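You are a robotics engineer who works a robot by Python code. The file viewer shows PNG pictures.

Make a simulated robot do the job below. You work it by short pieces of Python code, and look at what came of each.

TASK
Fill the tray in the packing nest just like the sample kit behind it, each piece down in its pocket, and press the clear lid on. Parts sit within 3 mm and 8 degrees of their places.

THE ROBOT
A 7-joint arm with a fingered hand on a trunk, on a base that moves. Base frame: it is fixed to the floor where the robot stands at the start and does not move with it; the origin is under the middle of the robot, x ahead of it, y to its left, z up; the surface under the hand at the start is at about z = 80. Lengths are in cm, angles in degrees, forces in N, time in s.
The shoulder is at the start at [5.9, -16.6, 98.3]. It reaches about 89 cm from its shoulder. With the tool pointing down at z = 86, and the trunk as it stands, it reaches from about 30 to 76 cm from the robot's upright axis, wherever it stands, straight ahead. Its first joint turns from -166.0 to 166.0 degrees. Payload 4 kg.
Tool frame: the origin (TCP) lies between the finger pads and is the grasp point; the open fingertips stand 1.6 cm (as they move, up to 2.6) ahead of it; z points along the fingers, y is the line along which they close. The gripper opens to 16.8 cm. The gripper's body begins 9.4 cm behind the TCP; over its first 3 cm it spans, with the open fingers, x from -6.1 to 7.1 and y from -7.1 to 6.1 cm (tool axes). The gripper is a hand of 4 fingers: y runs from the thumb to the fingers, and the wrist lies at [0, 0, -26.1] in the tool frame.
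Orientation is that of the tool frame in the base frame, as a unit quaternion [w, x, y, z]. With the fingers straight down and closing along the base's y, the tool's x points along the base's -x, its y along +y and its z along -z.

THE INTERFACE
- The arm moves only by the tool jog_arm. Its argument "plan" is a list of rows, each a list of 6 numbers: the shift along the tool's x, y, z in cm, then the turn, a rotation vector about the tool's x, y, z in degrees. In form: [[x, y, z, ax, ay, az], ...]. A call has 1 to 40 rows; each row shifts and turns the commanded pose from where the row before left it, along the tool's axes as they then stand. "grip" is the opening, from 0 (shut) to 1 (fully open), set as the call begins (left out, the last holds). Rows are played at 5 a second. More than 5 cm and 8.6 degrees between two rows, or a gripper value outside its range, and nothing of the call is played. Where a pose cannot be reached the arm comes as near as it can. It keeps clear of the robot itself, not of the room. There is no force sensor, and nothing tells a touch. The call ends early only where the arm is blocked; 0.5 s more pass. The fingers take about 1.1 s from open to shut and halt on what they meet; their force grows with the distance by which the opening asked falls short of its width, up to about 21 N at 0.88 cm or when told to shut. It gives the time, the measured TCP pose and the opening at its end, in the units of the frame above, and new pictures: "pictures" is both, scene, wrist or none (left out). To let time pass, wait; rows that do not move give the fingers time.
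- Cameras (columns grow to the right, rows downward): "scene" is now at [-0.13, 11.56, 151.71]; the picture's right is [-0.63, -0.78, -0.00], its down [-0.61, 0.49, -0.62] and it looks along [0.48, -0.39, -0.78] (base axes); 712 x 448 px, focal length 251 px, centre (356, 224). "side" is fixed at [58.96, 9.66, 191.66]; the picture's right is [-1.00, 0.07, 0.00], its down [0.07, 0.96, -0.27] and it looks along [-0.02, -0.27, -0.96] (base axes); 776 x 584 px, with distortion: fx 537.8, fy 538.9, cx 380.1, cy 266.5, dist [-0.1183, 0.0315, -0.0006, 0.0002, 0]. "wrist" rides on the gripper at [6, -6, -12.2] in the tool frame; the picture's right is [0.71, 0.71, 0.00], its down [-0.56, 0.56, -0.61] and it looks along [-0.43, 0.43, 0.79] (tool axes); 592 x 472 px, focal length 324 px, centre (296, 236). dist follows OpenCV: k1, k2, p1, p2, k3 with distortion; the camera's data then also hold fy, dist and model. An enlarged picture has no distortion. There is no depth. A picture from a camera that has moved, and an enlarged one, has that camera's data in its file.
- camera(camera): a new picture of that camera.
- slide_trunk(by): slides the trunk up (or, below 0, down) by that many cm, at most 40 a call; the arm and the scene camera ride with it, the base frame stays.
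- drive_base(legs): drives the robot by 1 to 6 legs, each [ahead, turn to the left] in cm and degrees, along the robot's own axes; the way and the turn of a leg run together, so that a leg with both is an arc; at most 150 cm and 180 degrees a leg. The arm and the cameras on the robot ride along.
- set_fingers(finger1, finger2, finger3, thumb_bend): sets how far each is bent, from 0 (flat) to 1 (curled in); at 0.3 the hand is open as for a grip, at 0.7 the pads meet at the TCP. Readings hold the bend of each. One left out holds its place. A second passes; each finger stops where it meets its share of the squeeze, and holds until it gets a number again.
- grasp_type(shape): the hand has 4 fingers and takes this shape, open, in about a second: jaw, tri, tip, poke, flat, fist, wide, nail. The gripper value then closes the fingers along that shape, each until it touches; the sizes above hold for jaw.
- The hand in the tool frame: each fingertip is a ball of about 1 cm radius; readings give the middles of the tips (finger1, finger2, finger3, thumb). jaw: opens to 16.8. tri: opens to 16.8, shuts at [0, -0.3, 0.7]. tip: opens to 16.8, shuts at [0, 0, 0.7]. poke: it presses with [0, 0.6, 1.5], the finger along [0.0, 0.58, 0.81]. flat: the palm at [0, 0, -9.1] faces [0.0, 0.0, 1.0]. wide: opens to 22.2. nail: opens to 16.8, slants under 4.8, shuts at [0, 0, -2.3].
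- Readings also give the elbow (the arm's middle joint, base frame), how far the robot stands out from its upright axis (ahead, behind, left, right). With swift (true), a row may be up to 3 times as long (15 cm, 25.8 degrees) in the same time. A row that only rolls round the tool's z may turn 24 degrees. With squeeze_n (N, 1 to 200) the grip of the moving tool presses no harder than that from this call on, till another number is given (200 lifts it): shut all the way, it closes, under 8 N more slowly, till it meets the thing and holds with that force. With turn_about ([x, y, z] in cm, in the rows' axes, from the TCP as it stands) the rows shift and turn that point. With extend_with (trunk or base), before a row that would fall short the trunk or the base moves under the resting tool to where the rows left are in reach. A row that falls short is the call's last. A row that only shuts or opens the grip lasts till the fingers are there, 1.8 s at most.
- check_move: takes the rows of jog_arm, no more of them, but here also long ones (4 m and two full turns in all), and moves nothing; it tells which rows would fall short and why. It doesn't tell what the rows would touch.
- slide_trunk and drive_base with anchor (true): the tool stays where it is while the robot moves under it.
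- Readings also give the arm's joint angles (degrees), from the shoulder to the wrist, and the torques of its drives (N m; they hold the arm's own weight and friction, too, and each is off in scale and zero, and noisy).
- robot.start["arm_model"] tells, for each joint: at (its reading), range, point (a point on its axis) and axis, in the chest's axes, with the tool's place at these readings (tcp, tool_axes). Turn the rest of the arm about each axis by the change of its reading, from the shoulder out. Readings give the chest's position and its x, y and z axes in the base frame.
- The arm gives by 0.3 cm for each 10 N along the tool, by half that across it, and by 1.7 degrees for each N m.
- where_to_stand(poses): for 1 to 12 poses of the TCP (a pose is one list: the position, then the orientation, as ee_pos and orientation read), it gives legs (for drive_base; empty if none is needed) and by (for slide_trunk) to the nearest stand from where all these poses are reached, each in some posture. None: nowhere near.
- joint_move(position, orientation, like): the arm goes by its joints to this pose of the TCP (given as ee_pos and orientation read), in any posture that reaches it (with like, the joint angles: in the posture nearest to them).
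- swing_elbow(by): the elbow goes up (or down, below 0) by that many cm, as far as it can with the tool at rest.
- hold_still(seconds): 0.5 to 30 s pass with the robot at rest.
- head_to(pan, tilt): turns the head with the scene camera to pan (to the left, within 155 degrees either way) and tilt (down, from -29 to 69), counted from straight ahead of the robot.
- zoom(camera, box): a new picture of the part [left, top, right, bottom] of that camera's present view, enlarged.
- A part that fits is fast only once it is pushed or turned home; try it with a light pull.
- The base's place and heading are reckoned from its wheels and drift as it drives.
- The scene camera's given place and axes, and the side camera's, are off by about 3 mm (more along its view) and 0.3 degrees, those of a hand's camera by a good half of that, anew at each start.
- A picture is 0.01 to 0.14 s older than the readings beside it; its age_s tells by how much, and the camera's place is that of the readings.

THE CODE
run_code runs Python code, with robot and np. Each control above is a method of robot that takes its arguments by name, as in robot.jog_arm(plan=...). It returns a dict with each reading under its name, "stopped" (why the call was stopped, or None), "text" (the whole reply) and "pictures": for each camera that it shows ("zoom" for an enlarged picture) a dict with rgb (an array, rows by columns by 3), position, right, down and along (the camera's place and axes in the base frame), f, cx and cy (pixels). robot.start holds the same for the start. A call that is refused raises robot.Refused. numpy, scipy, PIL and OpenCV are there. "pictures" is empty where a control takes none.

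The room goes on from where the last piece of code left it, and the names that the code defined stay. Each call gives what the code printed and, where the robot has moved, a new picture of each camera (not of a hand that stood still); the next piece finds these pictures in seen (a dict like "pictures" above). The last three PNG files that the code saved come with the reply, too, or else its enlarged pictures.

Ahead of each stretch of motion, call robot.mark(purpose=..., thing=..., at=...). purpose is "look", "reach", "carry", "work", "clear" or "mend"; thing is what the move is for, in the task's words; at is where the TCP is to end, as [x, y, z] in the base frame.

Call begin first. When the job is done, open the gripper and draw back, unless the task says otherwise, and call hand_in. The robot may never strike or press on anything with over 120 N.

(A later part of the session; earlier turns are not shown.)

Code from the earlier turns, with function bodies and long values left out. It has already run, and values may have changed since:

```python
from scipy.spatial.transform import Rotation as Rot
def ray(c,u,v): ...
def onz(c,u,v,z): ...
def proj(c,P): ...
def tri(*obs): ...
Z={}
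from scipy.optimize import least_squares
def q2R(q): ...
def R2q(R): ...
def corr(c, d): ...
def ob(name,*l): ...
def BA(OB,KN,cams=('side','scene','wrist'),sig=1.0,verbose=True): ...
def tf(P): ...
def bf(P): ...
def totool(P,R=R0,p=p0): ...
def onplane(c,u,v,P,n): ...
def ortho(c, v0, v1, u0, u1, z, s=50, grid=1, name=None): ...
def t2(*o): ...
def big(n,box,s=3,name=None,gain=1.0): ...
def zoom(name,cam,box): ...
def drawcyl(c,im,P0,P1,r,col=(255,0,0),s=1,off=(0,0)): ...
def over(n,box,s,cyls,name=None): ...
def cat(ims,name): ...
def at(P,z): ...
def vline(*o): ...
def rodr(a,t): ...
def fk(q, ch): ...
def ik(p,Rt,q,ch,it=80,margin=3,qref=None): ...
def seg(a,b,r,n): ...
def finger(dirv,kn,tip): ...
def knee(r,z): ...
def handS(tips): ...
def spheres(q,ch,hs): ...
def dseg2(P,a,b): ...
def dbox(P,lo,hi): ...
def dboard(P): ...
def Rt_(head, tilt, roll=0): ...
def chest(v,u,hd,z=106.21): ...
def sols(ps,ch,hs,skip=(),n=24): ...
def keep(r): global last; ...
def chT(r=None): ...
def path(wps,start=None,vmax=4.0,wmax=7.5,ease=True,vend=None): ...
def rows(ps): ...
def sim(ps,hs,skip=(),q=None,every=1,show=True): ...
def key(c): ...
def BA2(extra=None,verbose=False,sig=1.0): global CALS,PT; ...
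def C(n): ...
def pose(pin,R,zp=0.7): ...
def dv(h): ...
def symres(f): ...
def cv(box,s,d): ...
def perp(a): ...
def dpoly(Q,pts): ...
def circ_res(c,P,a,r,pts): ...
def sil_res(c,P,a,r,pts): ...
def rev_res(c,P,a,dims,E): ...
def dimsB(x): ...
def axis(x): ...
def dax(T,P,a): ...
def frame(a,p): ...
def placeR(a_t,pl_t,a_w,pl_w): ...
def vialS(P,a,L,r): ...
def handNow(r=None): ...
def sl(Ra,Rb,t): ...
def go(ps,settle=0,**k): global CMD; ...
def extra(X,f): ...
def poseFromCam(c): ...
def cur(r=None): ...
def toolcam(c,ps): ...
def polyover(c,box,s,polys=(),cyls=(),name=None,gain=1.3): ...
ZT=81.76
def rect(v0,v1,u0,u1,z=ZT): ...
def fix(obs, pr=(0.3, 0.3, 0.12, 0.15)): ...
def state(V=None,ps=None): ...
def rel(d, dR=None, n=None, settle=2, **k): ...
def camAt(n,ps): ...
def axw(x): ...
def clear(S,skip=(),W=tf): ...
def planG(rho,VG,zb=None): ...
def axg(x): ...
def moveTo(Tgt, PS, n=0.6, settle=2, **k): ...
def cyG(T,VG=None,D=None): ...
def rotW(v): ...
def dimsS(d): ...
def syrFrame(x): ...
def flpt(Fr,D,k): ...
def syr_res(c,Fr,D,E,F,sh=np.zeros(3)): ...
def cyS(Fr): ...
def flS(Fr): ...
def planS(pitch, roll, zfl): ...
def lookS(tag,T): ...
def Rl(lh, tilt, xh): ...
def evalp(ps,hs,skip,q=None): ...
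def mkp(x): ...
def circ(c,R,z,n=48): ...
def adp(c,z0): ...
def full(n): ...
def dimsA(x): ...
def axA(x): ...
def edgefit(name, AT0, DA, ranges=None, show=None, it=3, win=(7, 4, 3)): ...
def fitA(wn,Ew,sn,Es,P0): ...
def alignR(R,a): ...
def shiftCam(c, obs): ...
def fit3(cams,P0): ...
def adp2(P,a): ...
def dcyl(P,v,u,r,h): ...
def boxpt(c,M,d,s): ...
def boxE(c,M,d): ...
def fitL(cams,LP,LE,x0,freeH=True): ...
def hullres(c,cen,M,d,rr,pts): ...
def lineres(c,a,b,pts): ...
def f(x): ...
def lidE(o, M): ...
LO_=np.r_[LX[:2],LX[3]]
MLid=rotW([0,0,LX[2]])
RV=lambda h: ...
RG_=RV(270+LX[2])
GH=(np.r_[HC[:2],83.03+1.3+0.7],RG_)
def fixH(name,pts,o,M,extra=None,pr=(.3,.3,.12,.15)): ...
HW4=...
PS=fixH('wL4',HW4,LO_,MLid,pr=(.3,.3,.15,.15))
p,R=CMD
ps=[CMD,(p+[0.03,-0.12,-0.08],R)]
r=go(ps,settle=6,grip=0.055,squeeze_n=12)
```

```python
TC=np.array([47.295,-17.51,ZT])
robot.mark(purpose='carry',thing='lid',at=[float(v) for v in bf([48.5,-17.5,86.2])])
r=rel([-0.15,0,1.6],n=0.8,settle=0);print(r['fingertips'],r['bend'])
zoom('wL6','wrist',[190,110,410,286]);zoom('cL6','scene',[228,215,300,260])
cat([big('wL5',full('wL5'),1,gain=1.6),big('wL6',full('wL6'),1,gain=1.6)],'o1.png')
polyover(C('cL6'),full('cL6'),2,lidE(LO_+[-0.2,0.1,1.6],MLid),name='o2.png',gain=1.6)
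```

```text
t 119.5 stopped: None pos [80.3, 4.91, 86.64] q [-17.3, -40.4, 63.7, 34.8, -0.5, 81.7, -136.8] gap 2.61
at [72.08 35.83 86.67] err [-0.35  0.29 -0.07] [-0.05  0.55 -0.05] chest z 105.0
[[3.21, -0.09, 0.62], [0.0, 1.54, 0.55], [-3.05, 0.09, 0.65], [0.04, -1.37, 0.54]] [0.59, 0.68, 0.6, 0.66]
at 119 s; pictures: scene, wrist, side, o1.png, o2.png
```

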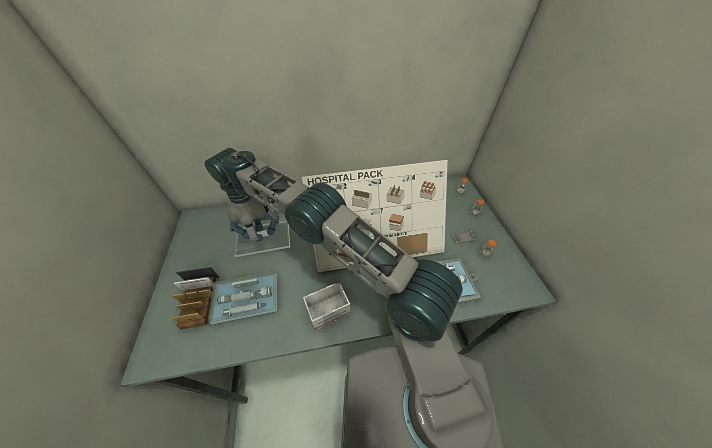

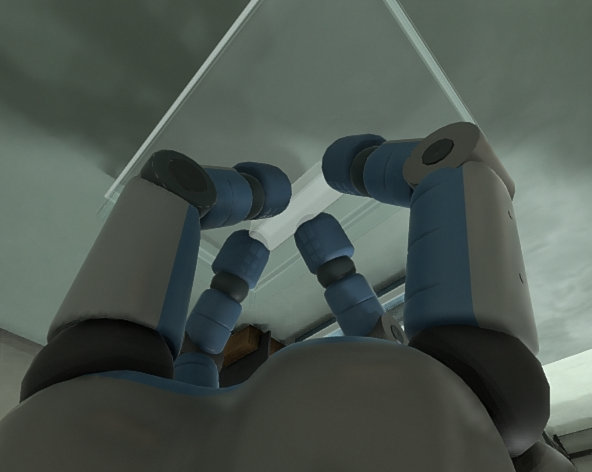

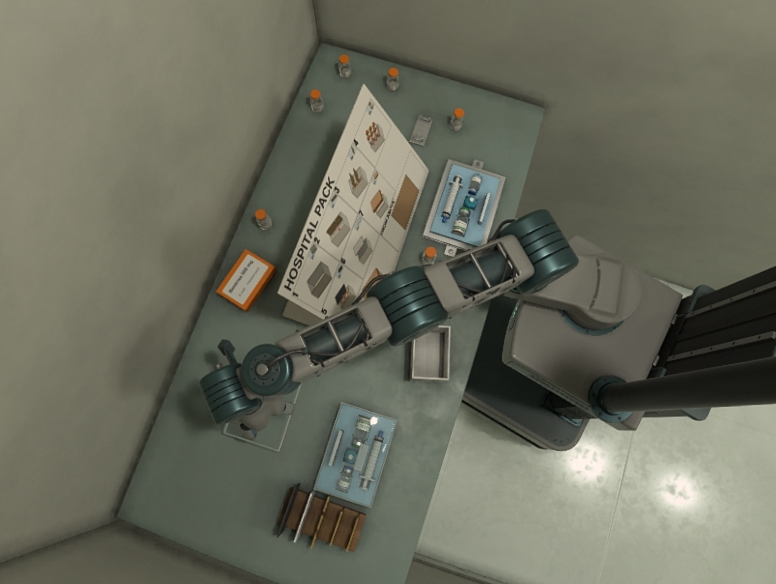

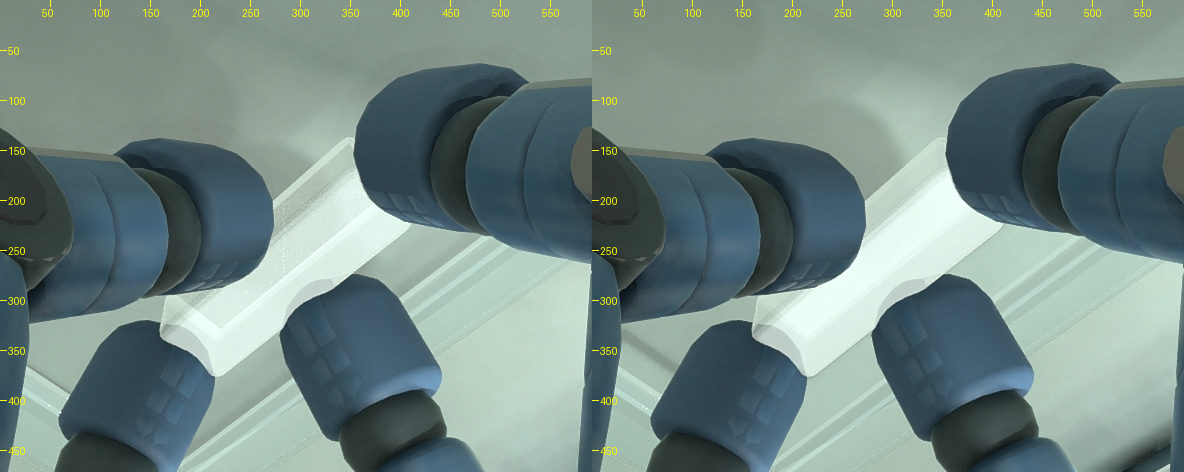

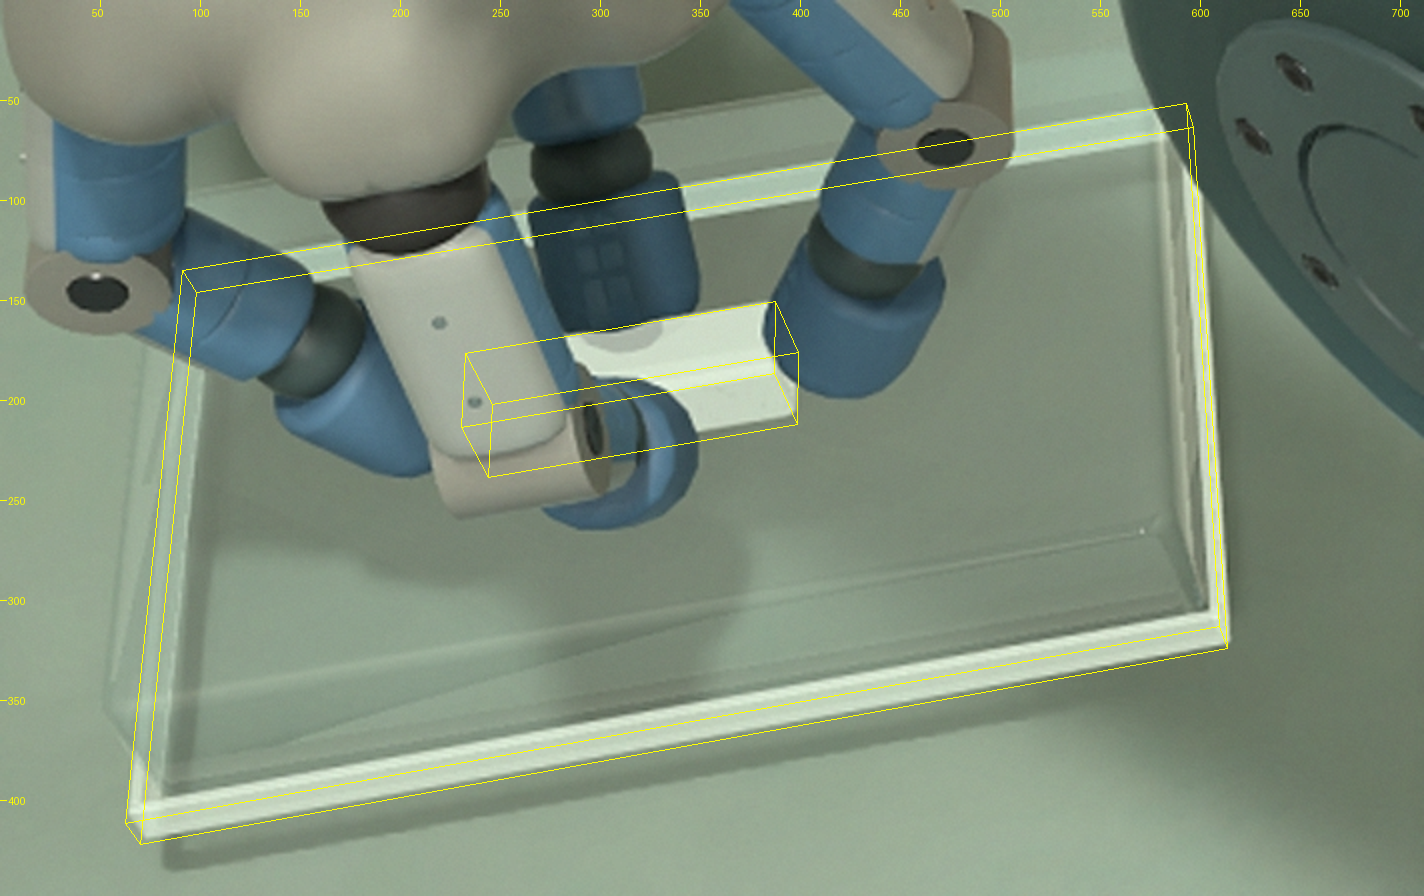

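```python
LDT=(np.array([0.08,-1.12,4.95]),RG_.T@MLid)
def lidS(o,M):
    s=[]
    for z in (0.3,2.7):
        for t in np.linspace(-1,1,9):
            for a,b in ((t,1),(t,-1),(1,t),(-1,t)): s.append(np.r_[o+M@[a*5.6,b*8.5,z],.35])
    for a in np.linspace(-1,1,5):
        for b in np.linspace(-1,1,7): s.append(np.r_[o+M@[a*5.6,b*8.5,2.7],.35])
    return np.array(s)
hs=np.vstack([handNow(),lidS(*LDT)])
RLD=RV(90);print((RLD@LDT[1]).round(3))
def lidPose(z,R=RLD,L=None):
    L=L or LDT;return (np.r_[TC[:2],z]-R@L[0],R)
TH=lidPose(82.7);print(TH[0])
p0,R0=CMD;offD=np.array([.22,-.2,.05])
wps=[(p0+[-0.8,0,3],RV(270)),(np.array([65,34,93.]),RV(248)),(np.array([53,25,94.3]),RV(205)),(np.array([48.3,8,94.3]),RV(155)),(np.array([48.3,-8,93.6]),RV(108)),(TH[0]+offD+[0,1.2,4.6],RV(91.5)),(TH[0]+offD+[0,0.1,2.2],RLD),(TH[0]+offD,RLD)]
ps=path(wps,start=CMD,vmax=3.6,wmax=7.5)
q=sim(ps,hs,skip=('lid','lidh'))
c=robot.check_move(plan=rows(ps));print(c['text'])
```

```text
[[-1. -0.  0.]
 [ 0. -1.  0.]
 [ 0.  0.  1.]]
[ 48.41 -17.59  87.65]
0 [72.43 35.54 86.74] True [ -17.  -41.   64.   35.    1.   81. -138.] (8.31, 'board') [(1.61, 'table'), (4.76, 'rack')]
1 [72.13 35.54 88.32] True [ -17.  -41.   62.   35.    1.   83. -137.] (8.98, 'board') [(3.2, 'table'), (4.59, 'rack')]
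2 [70.7  35.45 90.73] True [ -15.  -44.   58.   37.    0.   85. -129.] (10.42, 'board') [(3.93, 'rack'), (5.63, 'table')]
3 [68.39 34.98 92.02] True [ -10.  -51.   54.   42.    0.   84. -119.] (11.76, 'board') [(3.21, 'rack'), (4.16, 'sample')]
4 [65.84 34.27 92.82] True [  -5.  -59.   50.   47.   -0.   83. -109.] (12.92, 'board') [(2.71, 'sample'), (3.08, 'rack')]
5 [63.57 33.44 93.25] True [ -0. -66.  47.  52.  -0.  81. -99.] (13.22, 'board') [(2.85, 'sample'), (3.51, 'board')]
6 [61.18 32.25 93.59] True [  4. -73.  43.  58.  -0.  79. -90.] (13.59, 'board') [(2.17, 'board'), (3.19, 'sample')]
7 [58.78 30.75 93.88] True [  9. -80.  40.  63.  -0.  77. -80.] (14.08, 'board') [(3.33, 'board'), (3.48, 'sample')]
8 [56.52 29.03 94.1 ] True [ 14. -86.  36.  69.  -0.  75. -71.] (14.68, 'board') [(2.15, 'carton'), (3.7, 'sample')]
9 [54.59 27.17 94.24] True [ 18. -91.  33.  74.  -0.  73. -63.] (15.28, 'board') [(2.14, 'carton'), (3.84, 'sample')]
10 [53.14 25.24 94.3 ] True [ 22. -95.  30.  79.  -0.  72. -55.] (15.72, 'board') [(2.2, 'carton'), (2.86, 'board')]
11 [52.08 23.19 94.3 ] True [ 26. -99.  27.  83.  -0.  70. -48.] (16.03, 'board') [(0.45, 'board'), (2.2, 'carton')]
12 [51.07 20.85 94.3 ] True [  30. -103.   24.   88.   -0.   69.  -41.] (16.51, 'board') [(1.37, 'board'), (2.2, 'carton')]
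13 [50.15 18.29 94.3 ] True [  35. -106.   21.   92.   -0.   67.  -35.] (16.97, 'leafIn') [(2.2, 'carton'), (2.8, 'board')]
14 [49.37 15.6  94.3 ] True [  39. -108.   18.   97.   -0.   66.  -29.] (17.45, 'leafIn') [(2.2, 'carton'), (3.66, 'board')]
15 [48.77 12.86 94.3 ] True [  43. -110.   15.  101.   -0.   64.  -24.] (17.99, 'leafIn') [(2.2, 'carton'), (3.72, 'board')]
16 [48.4  10.15 94.3 ] True [  47. -112.   12.  104.   -0.   64.  -19.] (18.57, 'leafIn') [(2.2, 'carton'), (3.8, 'board')]
17 [48.3   7.56 94.3 ] True [  51. -112.   10.  107.   -0.   63.  -15.] (18.79, 'board') [(2.2, 'carton'), (3.32, 'or0')]
18 [48.3   5.11 94.27] True [  55. -112.    8.  110.   -0.   62.  -11.] (18.77, 'board') [(2.17, 'carton'), (3.27, 'or0')]
19 [48.3   2.72 94.21] True [  58. -112.    7.  112.   -0.   62.   -7.] (18.74, 'board') [(2.11, 'carton'), (3.33, 'or0')]
20 [48.3   0.33 94.11] True [  61. -111.    5.  113.   -0.   61.   -3.] (18.69, 'board') [(2.18, 'carton'), (3.92, 'or0')]
21 [48.3  -2.14 93.98] True [  64. -111.    4.  115.   -0.   61.    0.] (18.62, 'board') [(3.15, 'or0'), (3.53, 'carton')]
22 [48.3  -4.77 93.81] True [  67. -109.    3.  117.   -0.   60.    3.] (18.54, 'board') [(2.81, 'or0'), (5.08, 'board')]
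23 [48.3  -7.62 93.63] True [  71. -107.    3.  118.   -0.   60.    5.] (18.45, 'board') [(2.63, 'or0'), (4.79, 'nubIn')]
24 [ 48.39 -11.11  93.37] True [  74. -104.    2.  119.   -0.   59.    5.] (18.24, 'board') [(2.37, 'or0'), (4.63, 'leafIn')]
25 [ 48.57 -14.65  92.9 ] True [  77. -100.    3.  119.   -0.   58.    5.] (17.85, 'board') [(2.24, 'or0'), (4.16, 'leafIn')]
26 [ 48.63 -17.33  91.23] True [ 79. -98.   5. 120.  -0.  55.   5.] (16.95, 'board') [(2.56, 'leafIn'), (3.35, 'greenIn')]
27 [ 48.63 -17.76  88.77] True [ 80. -97.   8. 121.  -0.  50.   5.] (15.72, 'board') [(0.41, 'leafIn'), (1.21, 'greenIn')]
28 [ 48.63 -17.79  87.7 ] True [ 80. -97.  10. 122.  -0.  48.   5.] (15.2, 'board') [(0.32, 'leafIn'), (0.64, 'greenIn')]
every row is in reach
fingertips at the last pose, as now bent (base frame): [[39.0, -32.2, 87.0], [39.1, -35.7, 87.1], [36.5, -38.0, 87.0], [36.4, -34.6, 87.1]]
at 119 s; pictures: scene, wrist, side
```

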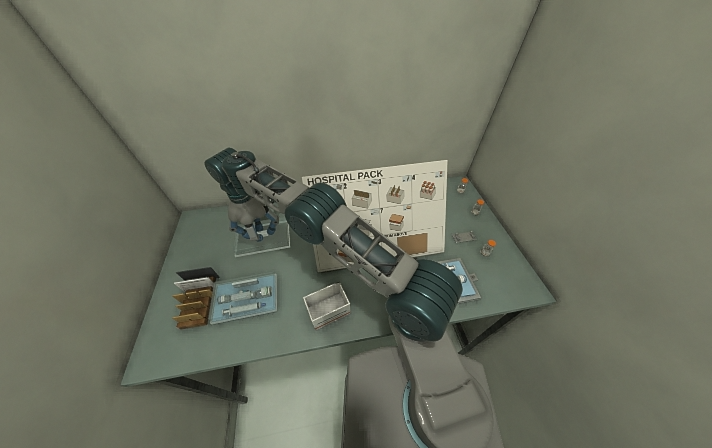

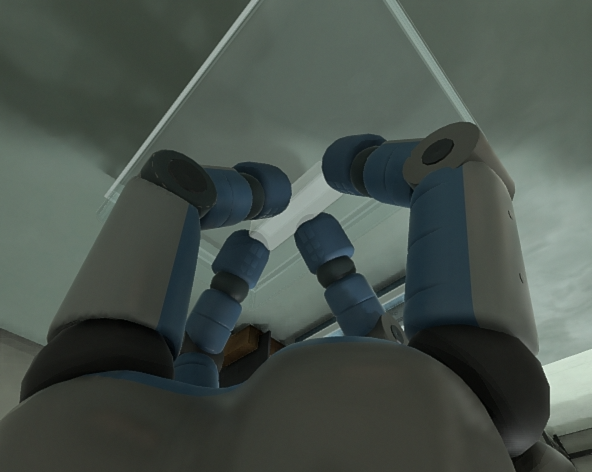

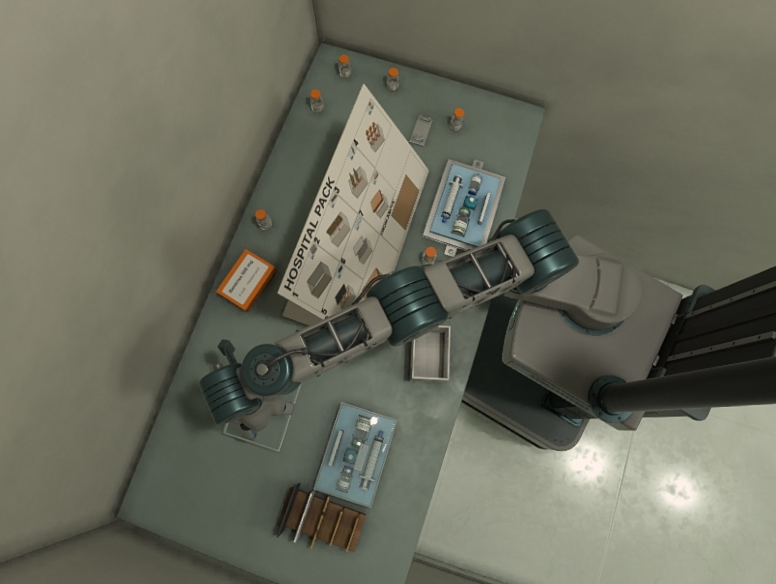

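```python
wps=[(p0+[-0.8,0,3],RV(270)),(np.array([64.5,35,93.4]),RV(248)),(np.array([50.8,26,94.8]),RV(205)),(np.array([47.0,8,94.8]),RV(155)),(np.array([47.7,-8,94.1]),RV(108)),(TH[0]+offD+[0,1.0,5.2],RV(91)),(TH[0]+offD+[0,0,2.8],RLD)]
ps=path(wps,start=CMD,vmax=3.6,wmax=7.5)
ps+=[(TH[0]+offD+[0,0,z],RLD) for z in (1.8,0.9,0.3,0)]
res,q=evalp(ps,hs,('lid','lidh'));print(len(ps),all(r_[0] for r_ in res),min(r_[1] for r_ in res),[r_[2] for r_ in res])
okp=min(r_[2][0] for r_ in res[2:-6])>2.35
print(okp)
if okp:
    r=go(ps,settle=2);print(r['fingertips'],r['bend'])
```

```text
33 True (8.31, 'board') [(1.61, 'table'), (3.17, 'table'), (3.89, 'rack'), (2.84, 'rack'), (2.23, 'rack'), (2.58, 'rack'), (3.6, 'sample'), (3.91, 'sample'), (2.49, 'carton'), (2.62, 'carton'), (2.69, 'carton'), (2.7, 'carton'), (2.7, 'carton'), (2.7, 'carton'), (2.7, 'carton'), (2.7, 'carton'), (2.7, 'carton'), (2.7, 'carton'), (2.69, 'carton'), (2.63, 'carton'), (2.55, 'carton'), (3.22, 'carton'), (3.38, 'or0'), (3.21, 'or0'), (3.01, 'or0'), (2.73, 'or0'), (3.54, 'or0'), (2.84, 'leafIn'), (1.87, 'leafIn'), (0.95, 'leafIn'), (0.35, 'leafIn'), (0.31, 'leafIn'), (0.31, 'leafIn')]
False
at 119 s; pictures: none, as the robot has not moved
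```

```python
wps[0]=(p0+[-0.8,-0.1,3.6],RV(270));wps[1]=(np.array([64.5,34.6,94.1]),RV(248))
ps=path(wps,start=CMD,vmax=3.6,wmax=7.5)
ps+=[(TH[0]+offD+[0,0,z],RLD) for z in (1.8,0.9,0.3,0)]
res,q=evalp(ps,hs,('lid','lidh'));m=min(r_[2] for r_ in res[2:-6]);print(len(ps),m)
if m[0]>2.35:
    r=go(ps,settle=2);print(r['fingertips'],r['bend'])
    zoom('sD1','side',[405,150,535,265]);zoom('cD1','scene',[388,250,496,318])
    Z['wD1']=dict(robot.camera(camera='wrist')['pictures']['wrist'],cam='wrist')
    tray=[rect(41.72,52.87,-25.99,-9.03)]
    p,R=cur();LE_=lidE(p+R@LDT[0],R@LDT[1])
    polyover(C('sD1'),full('sD1'),2,[],name='o1.png',gain=1.3);polyover(C('cD1'),full('cD1'),2,[],name='o2.png',gain=1.3);big('wD1',full('wD1'),2,'o3.png',gain=1.3)
```

```text
33 (2.55, 'carton')
t 126.7 stopped: None pos [37.67, -35.01, 87.46] q [68.7, -86.7, 3.7, 130.2, 0.0, 46.4, 5.4] gap 2.55
at [ 48.3  -17.52  87.54] err [-0.33  0.27 -0.16] [-0.11  0.27  0.13] chest z 104.99
[[3.21, -0.09, 0.62], [-0.05, 1.47, 0.61], [-3.05, 0.09, 0.65], [-0.04, -1.37, 0.56]] [0.59, 0.67, 0.6, 0.67]
at 127 s; pictures: scene, wrist, side, o1.png, o2.png, o3.png
```

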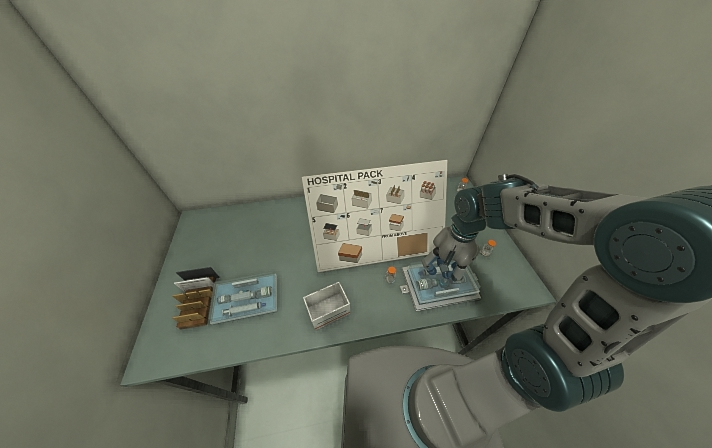

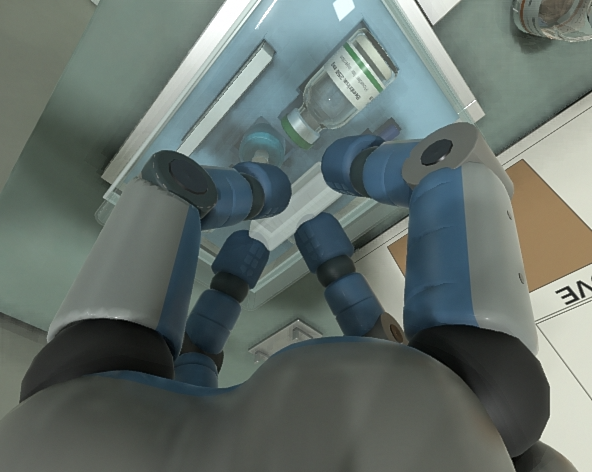

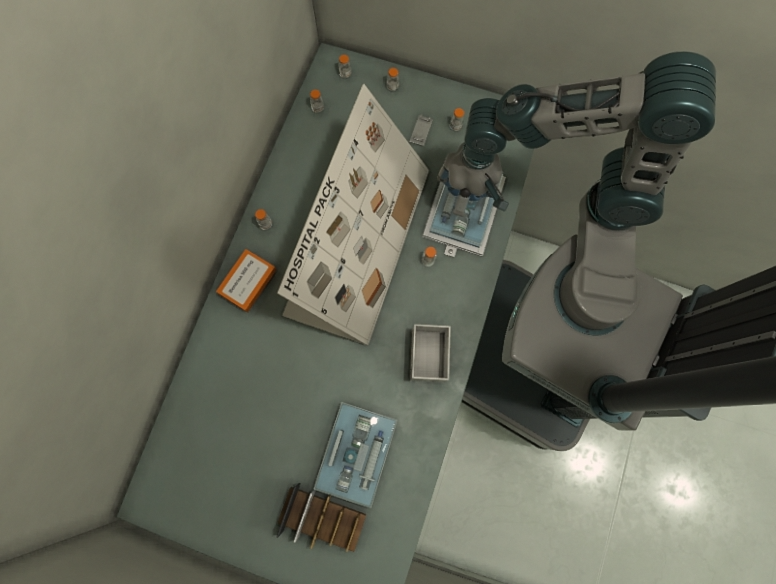

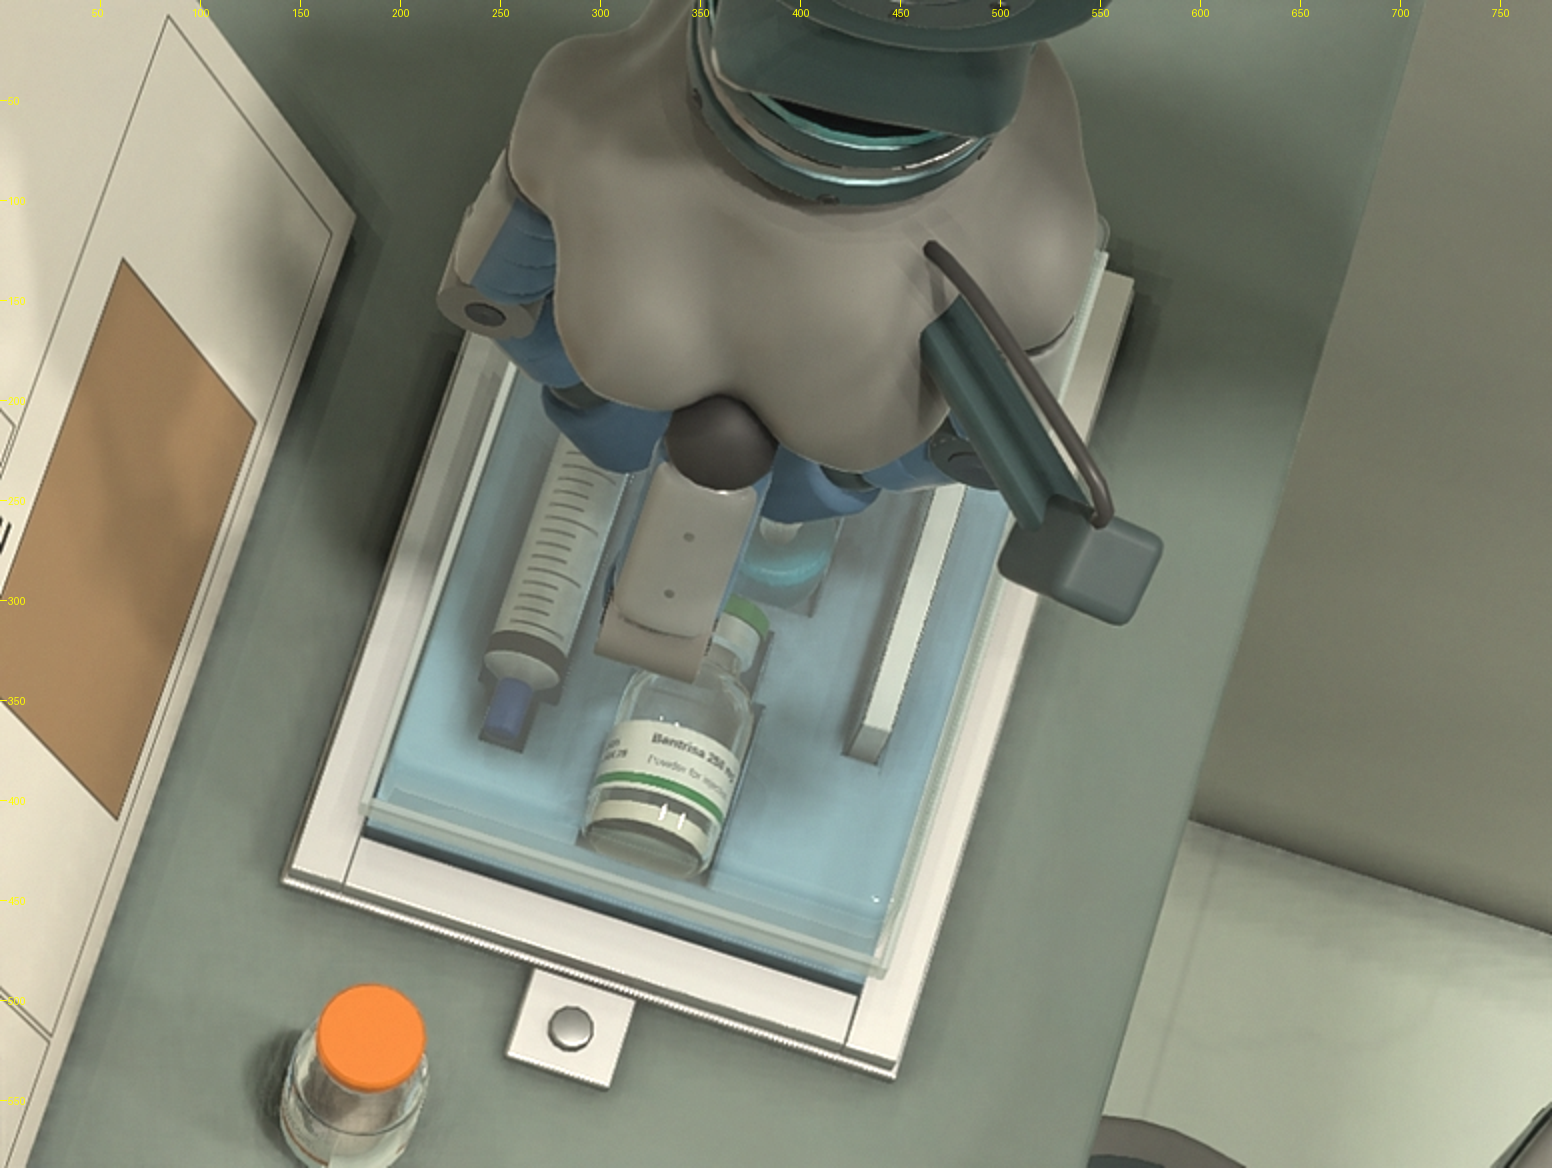

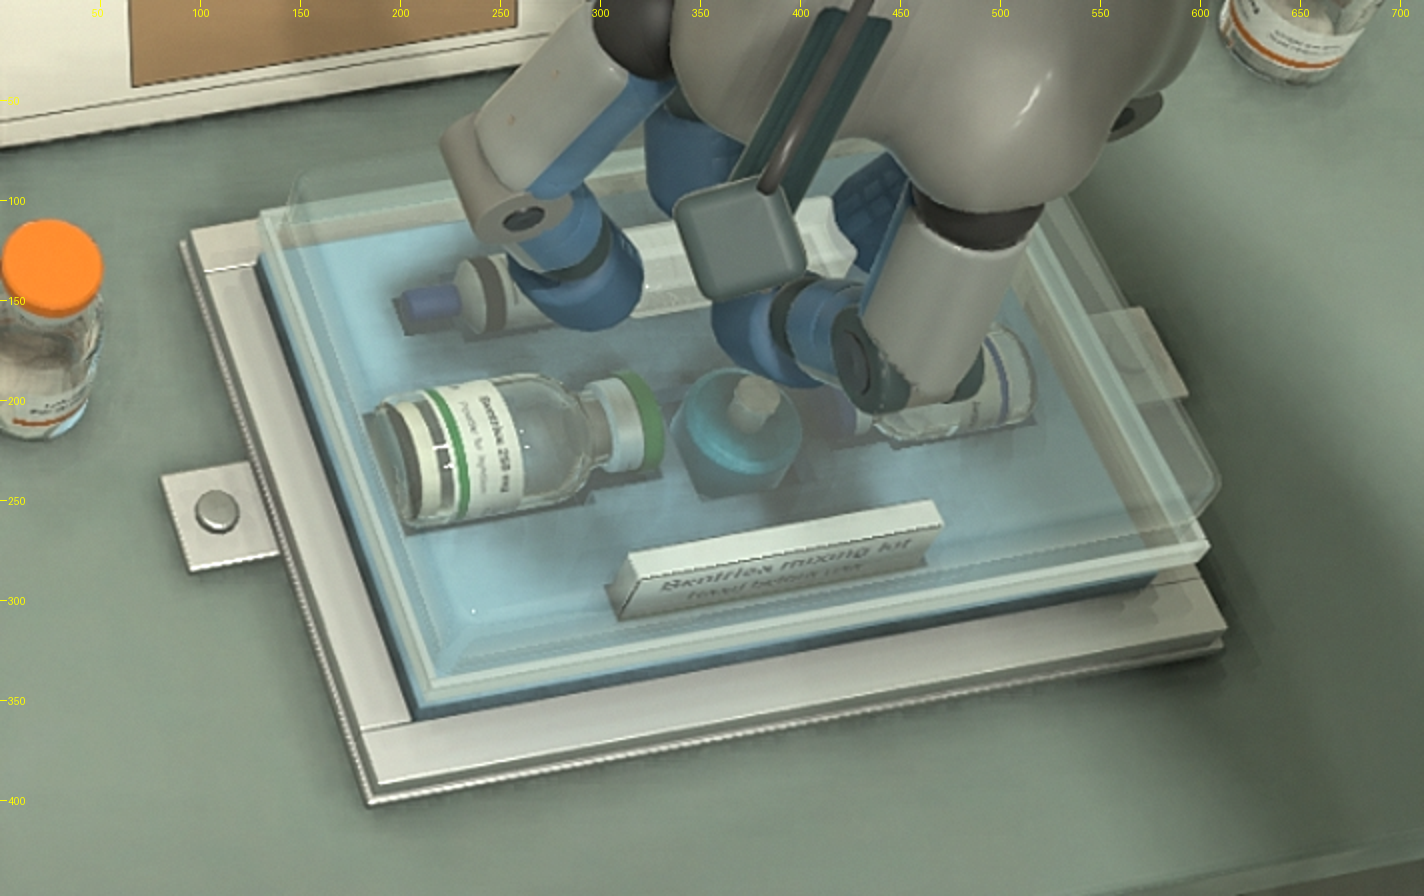

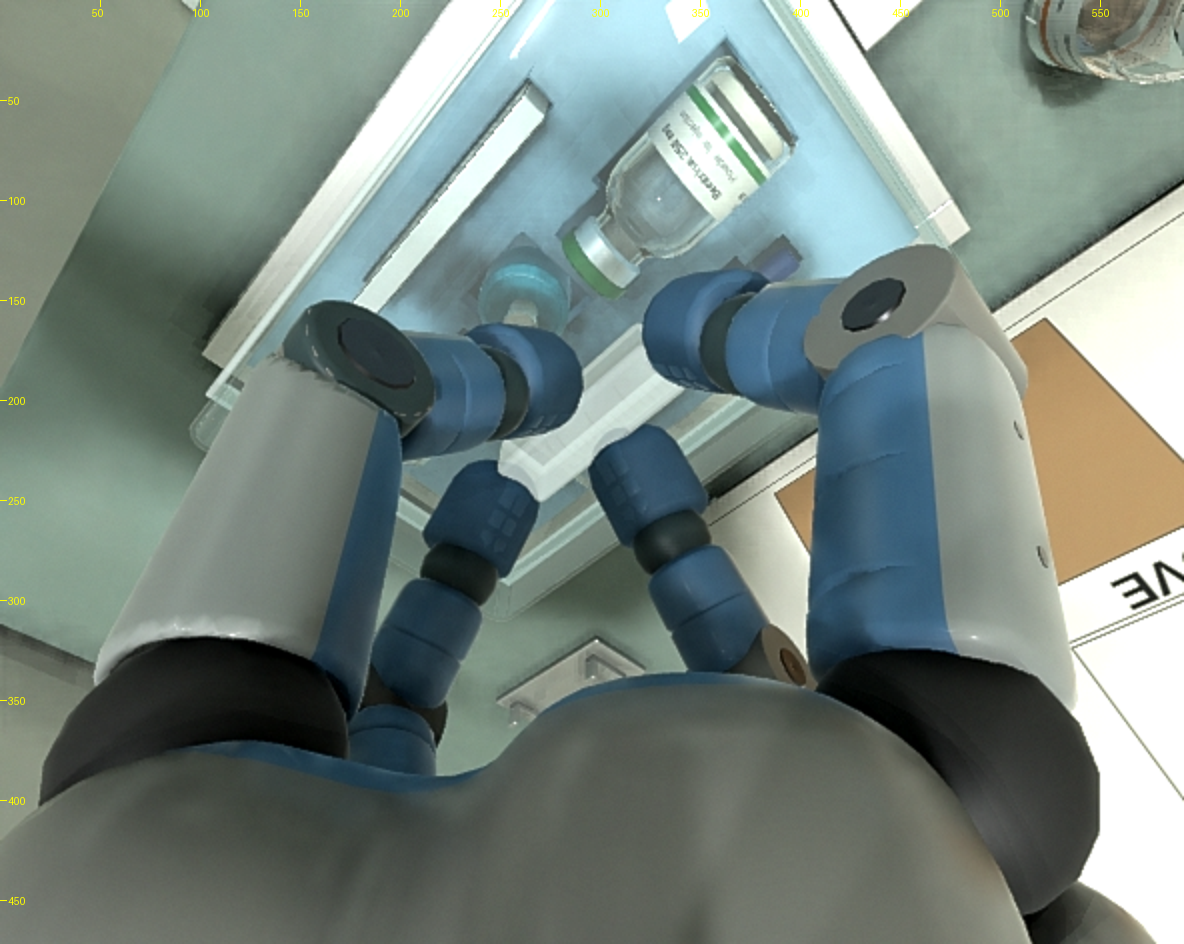

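```python
def zc(name,cam,P,w):
    c=C(robot.camera(camera=cam)['pictures'][cam]|{'cam':cam});u,v=proj(c,bf(P))[0];H,W=c['rgb'].shape[:2];h=w*H/W
    l=min(max(u-w/2,0),W-w);t=min(max(v-h/2,0),H-h)
    return zoom(name,cam,[int(l),int(t),int(l)+int(w),int(t)+int(round(h))])
TCN={'A':[52.87,-25.99,82.2],'B':[41.72,-25.99,82.2],'C':[41.72,-9.03,82.2],'D':[52.87,-9.03,82.2]}
def corners(tag,show=True,E=None):
    ims=[]
    for cam,ks in (('scene','DCB'),('side','DCB')):
        row=[]
        for k in ks:
            n=f'{tag}_{cam}_{k}';zc(n,cam,TCN[k],40);c=C(n);u,v=proj(c,bf(TCN[k]))[0]
            w=55 if cam=='scene' else 65;b=[int(u-w),int(v-w),int(u+w),int(v+w)]
            BX[n]=b;row.append(polyover(c,b,4,E or [],gain=1.8))
        cat(row,f'o_{cam}.png')
BX={}
corners('d1')
print(BX)
zoom('wD1b','wrist',[70,150,170,230]);zoom('wD1a','wrist',[185,225,315,329]);zoom('wD1c','wrist',[375,0,505,140]);zoom('wD1d','wrist',[150,0,290,140])
cat([big(n,full(n),1,gain=1.8) for n in ('wD1b','wD1c','wD1d')],'o_w.png');print([Z[n]['rgb'].shape for n in ('wD1b','wD1c','wD1d')])
```

```text
{'d1_scene_D': [313, 183, 423, 293], 'd1_scene_C': [316, 174, 426, 284], 'd1_scene_B': [305, 171, 415, 281], 'd1_side_D': [326, 239, 456, 369], 'd1_side_C': [331, 239, 461, 369], 'd1_side_B': [322, 238, 452, 368]}
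[(472, 592, 3), (472, 592, 3), (472, 592, 3)]
at 127 s; pictures: o_scene.png, o_side.png, o_w.png
```

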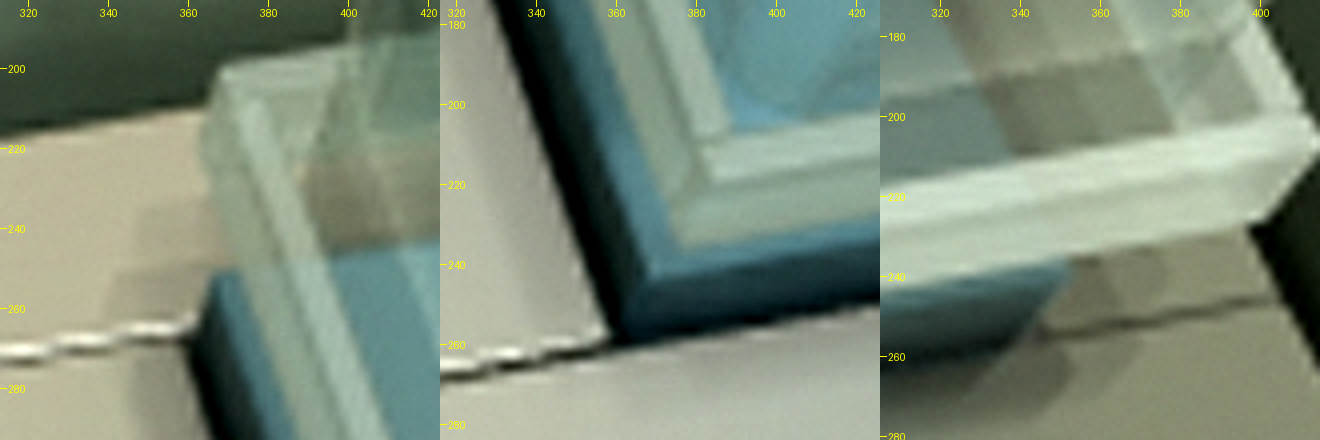

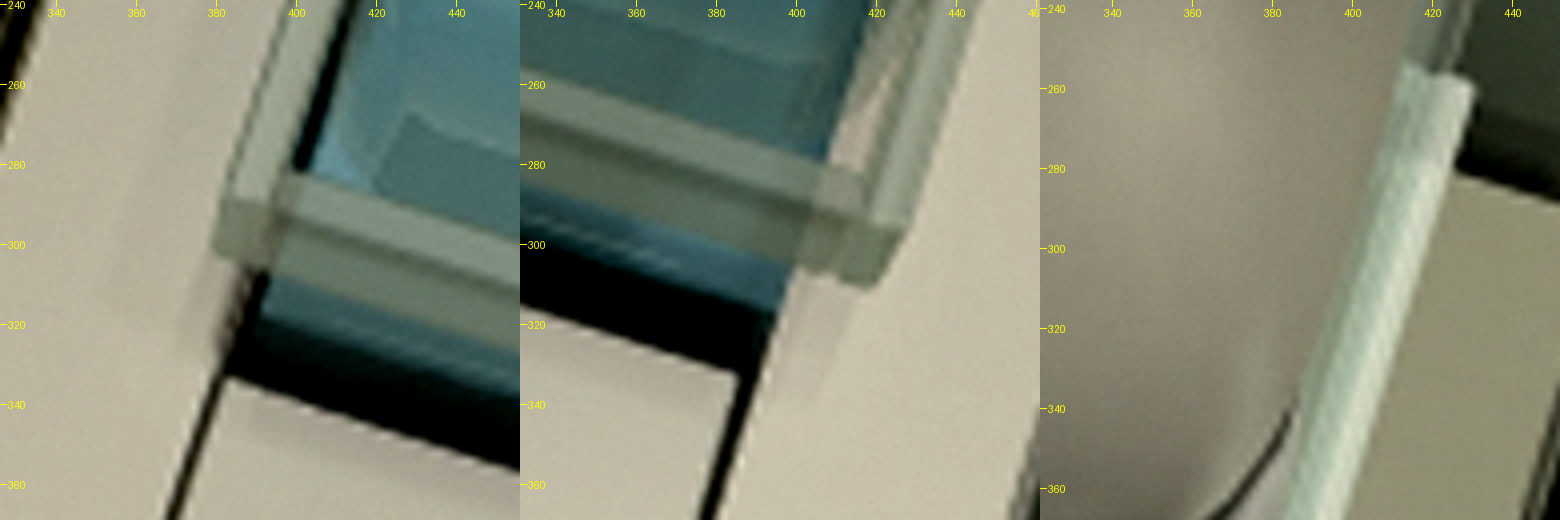

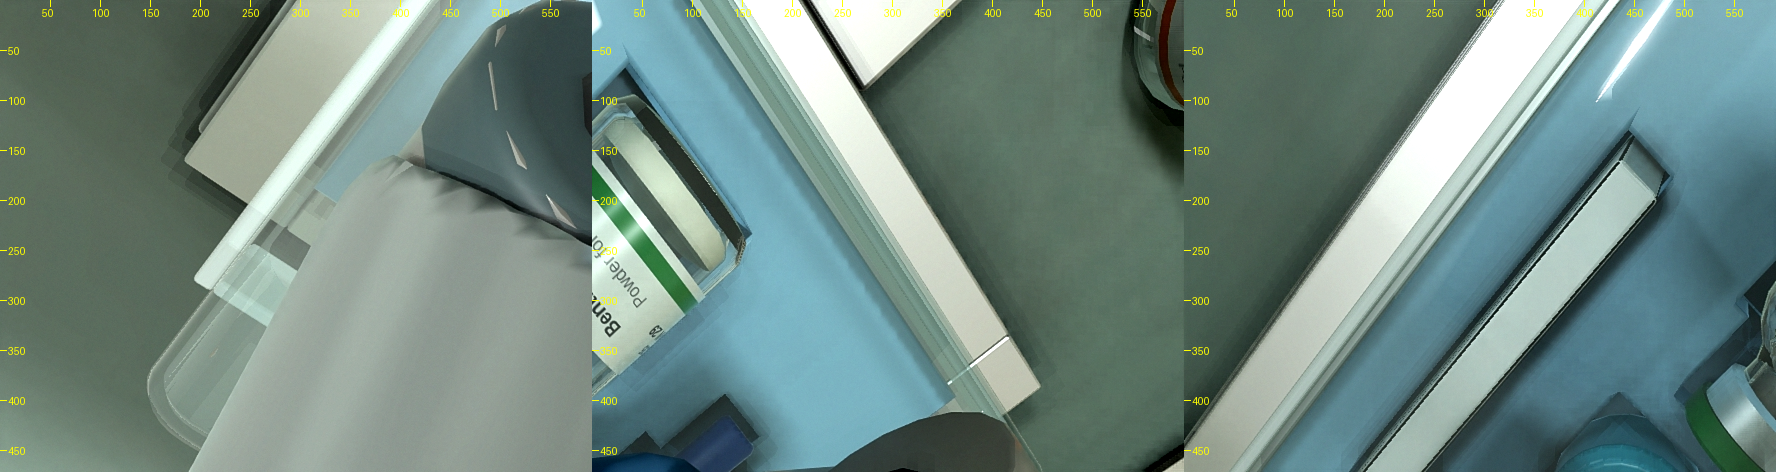

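```python
def cp(n,x,y,s=4): return np.array(BX[n][:2])+np.array([x,y])/s
TRC={'A':[52.86,-25.985,ZT],'B':[41.725,-25.99,ZT],'C':[41.715,-9.035,ZT],'D':[52.875,-9.03,ZT]}
def fitLid(tag,TR,LPs,x0,extra=None):
    sh={}
    for cam in('scene','side'):
        e=[cp(f'{tag}_{cam}_{k}',x,y)-proj(C(f'{tag}_{cam}_{k}'),bf(TRC[k]))[0] for c_,k,x,y in TR if c_==cam];print(cam,np.round(e,1).tolist());sh[cam]=np.mean(e,0)
    sg={'A':(1,-1),'B':(-1,-1),'C':(-1,1),'D':(1,1)}
    def f(x):
        M=rotW(x[3:6]);r=[]
        for cam,k,top,u,v in LPs:
            n=f'{tag}_{cam}_{k}';P=x[:3]+M@[sg[k][0]*x[6]/2,sg[k][1]*x[7]/2,x[8]*top]
            r.append(proj(C(n),bf(P))[0]+sh[cam]-cp(n,u,v))
        r.append((x[6:9]-[11.76,17.53,.68])/.03)
        if extra: r.append(extra(x,M))
        return np.concatenate(r)
    s=least_squares(f,np.r_[x0,0,0,0,11.76,17.53,.68],loss='soft_l1');sd=np.sqrt(np.diag(np.linalg.inv(s.jac.T@s.jac)))
    print(s.x.round(3),'\nsd',sd.round(3),s.fun.round(1));return s.x
TR=[('scene','D',216,272),('scene','C',210,278),('scene','B',193,270),('side','D',258,314),('side','C',255,314)]
LPs=[('scene','D',1,221,64),('scene','D',0,199,142),('scene','C',0,240,251),('scene','C',1,266,180),('scene','B',0,383,220),('scene','B',1,443,142),('side','D',1,220,198),('side','D',0,209,250),('side','C',0,355,292),('side','C',1,392,230),('side','B',1,436,84)]
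xl=fitLid('d1',TR,LPs,[47.25,-17.45,82.6])
PS=fix([('wD1b','B',314,189),('wD1c','D2',361,400),('wD1c','pg1',158,235),('wD1c','pg2',35,67),('wD1d','pl2',445,131),('wD1d','pl1',488,178)],pr=(.3,.3,.2,.2));print(PS[0],PS[0]-CMD[0])
Ml=rotW(xl[3:6]);RB=boxE(xl[:3]+Ml@[0,0,xl[8]/2],Ml,xl[6:9])
cat([polyover(camAt(n,PS),full(n),1,RB+tray,gain=1.8) for n in ('wD1b','wD1c','wD1d')],'o_w.png')
print('lid in tool',PS[1].T@(xl[:3]-PS[0]))
```

```text
scene [[1.8, 1.7], [1.2, 3.9], [1.3, 1.9]]
side [[1.9, 4.1], [2.5, 4.5]]
[ 47.28 -17.61  82.75  -0.27   0.67  -0.04  11.7   17.46   0.72] 
sd [0.01 0.02 0.03 0.2  0.19 0.06 0.01 0.03 0.03] [-0.6 -0.1 -0.6 -0.1  0.5 -0.6  1.6  0.1  1.  -0.5  0.7  1.1  0.3 -1.2 -0.4  1.   0.4  0.1 -1.1  1.6 -0.5  0.6 -1.9 -2.4  1.3]
fix [ 0.17 -0.06  0.07  0.19  0.03  0.18] res [-0.  -0.5  0.3 -0.9  0.2 -0.4  0.9  0.2 -0.8  0.3 -0.5  1.4]
[ 48.47 -17.57  87.61] [-0.16  0.22 -0.09]
lid in tool [-0.03 -1.17  4.86]
at 127 s; pictures: o_w.png
```

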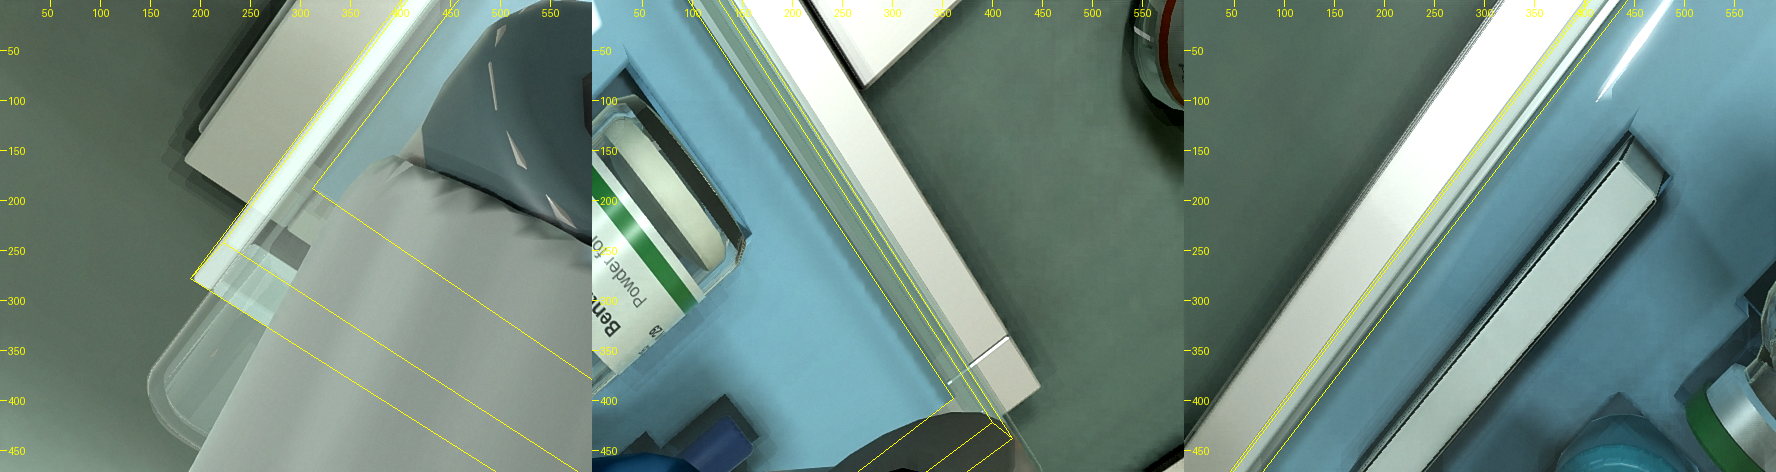

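```python
LDT=(PS[1].T@(xl[:3]-PS[0]),PS[1].T@Ml)
Rt=rotW([0,0.08,0])@LDT[1].T
T1=(np.r_[TC[:2],81.97]-Rt@LDT[0],Rt)
r=moveTo(T1,PS,n=0.35,settle=2);print(r['fingertips'],r['bend'])
corners('d2')
zoom('wD2b','wrist',[70,150,170,230]);zoom('wD2c','wrist',[375,0,505,140]);zoom('wD2d','wrist',[150,0,290,140])
cat([big(n,full(n),1,gain=1.8) for n in ('wD2b','wD2c','wD2d')],'o_w.png');print(BX)
```

```text
t 128.4 stopped: None pos [37.7, -35.11, 87.1] q [69.0, -86.7, 4.3, 131.0, -0.5, 44.4, 5.5] gap 2.5
at [ 48.39 -17.46  87.01] err [-0.22  0.26  0.08] [-0.1   0.33  0.04] chest z 104.99
[[3.21, -0.09, 0.62], [-0.05, 1.47, 0.61], [-3.05, 0.09, 0.65], [0.04, -1.5, 0.64]] [0.59, 0.68, 0.6, 0.67]
{'d1_scene_D': [313, 183, 423, 293], 'd1_scene_C': [316, 174, 426, 284], 'd1_scene_B': [305, 171, 415, 281], 'd1_side_D': [326, 239, 456, 369], 'd1_side_C': [331, 239, 461, 369], 'd1_side_B': [322, 238, 452, 368], 'd2_scene_D': [314, 183, 424, 293], 'd2_scene_C': [301, 174, 411, 284], 'd2_scene_B': [306, 171, 416, 281], 'd2_side_D': [326, 239, 456, 369], 'd2_side_C': [331, 239, 461, 369], 'd2_side_B': [322, 238, 452, 368]}
at 128 s; pictures: scene, wrist, side, o_scene.png, o_side.png, o_w.png
```

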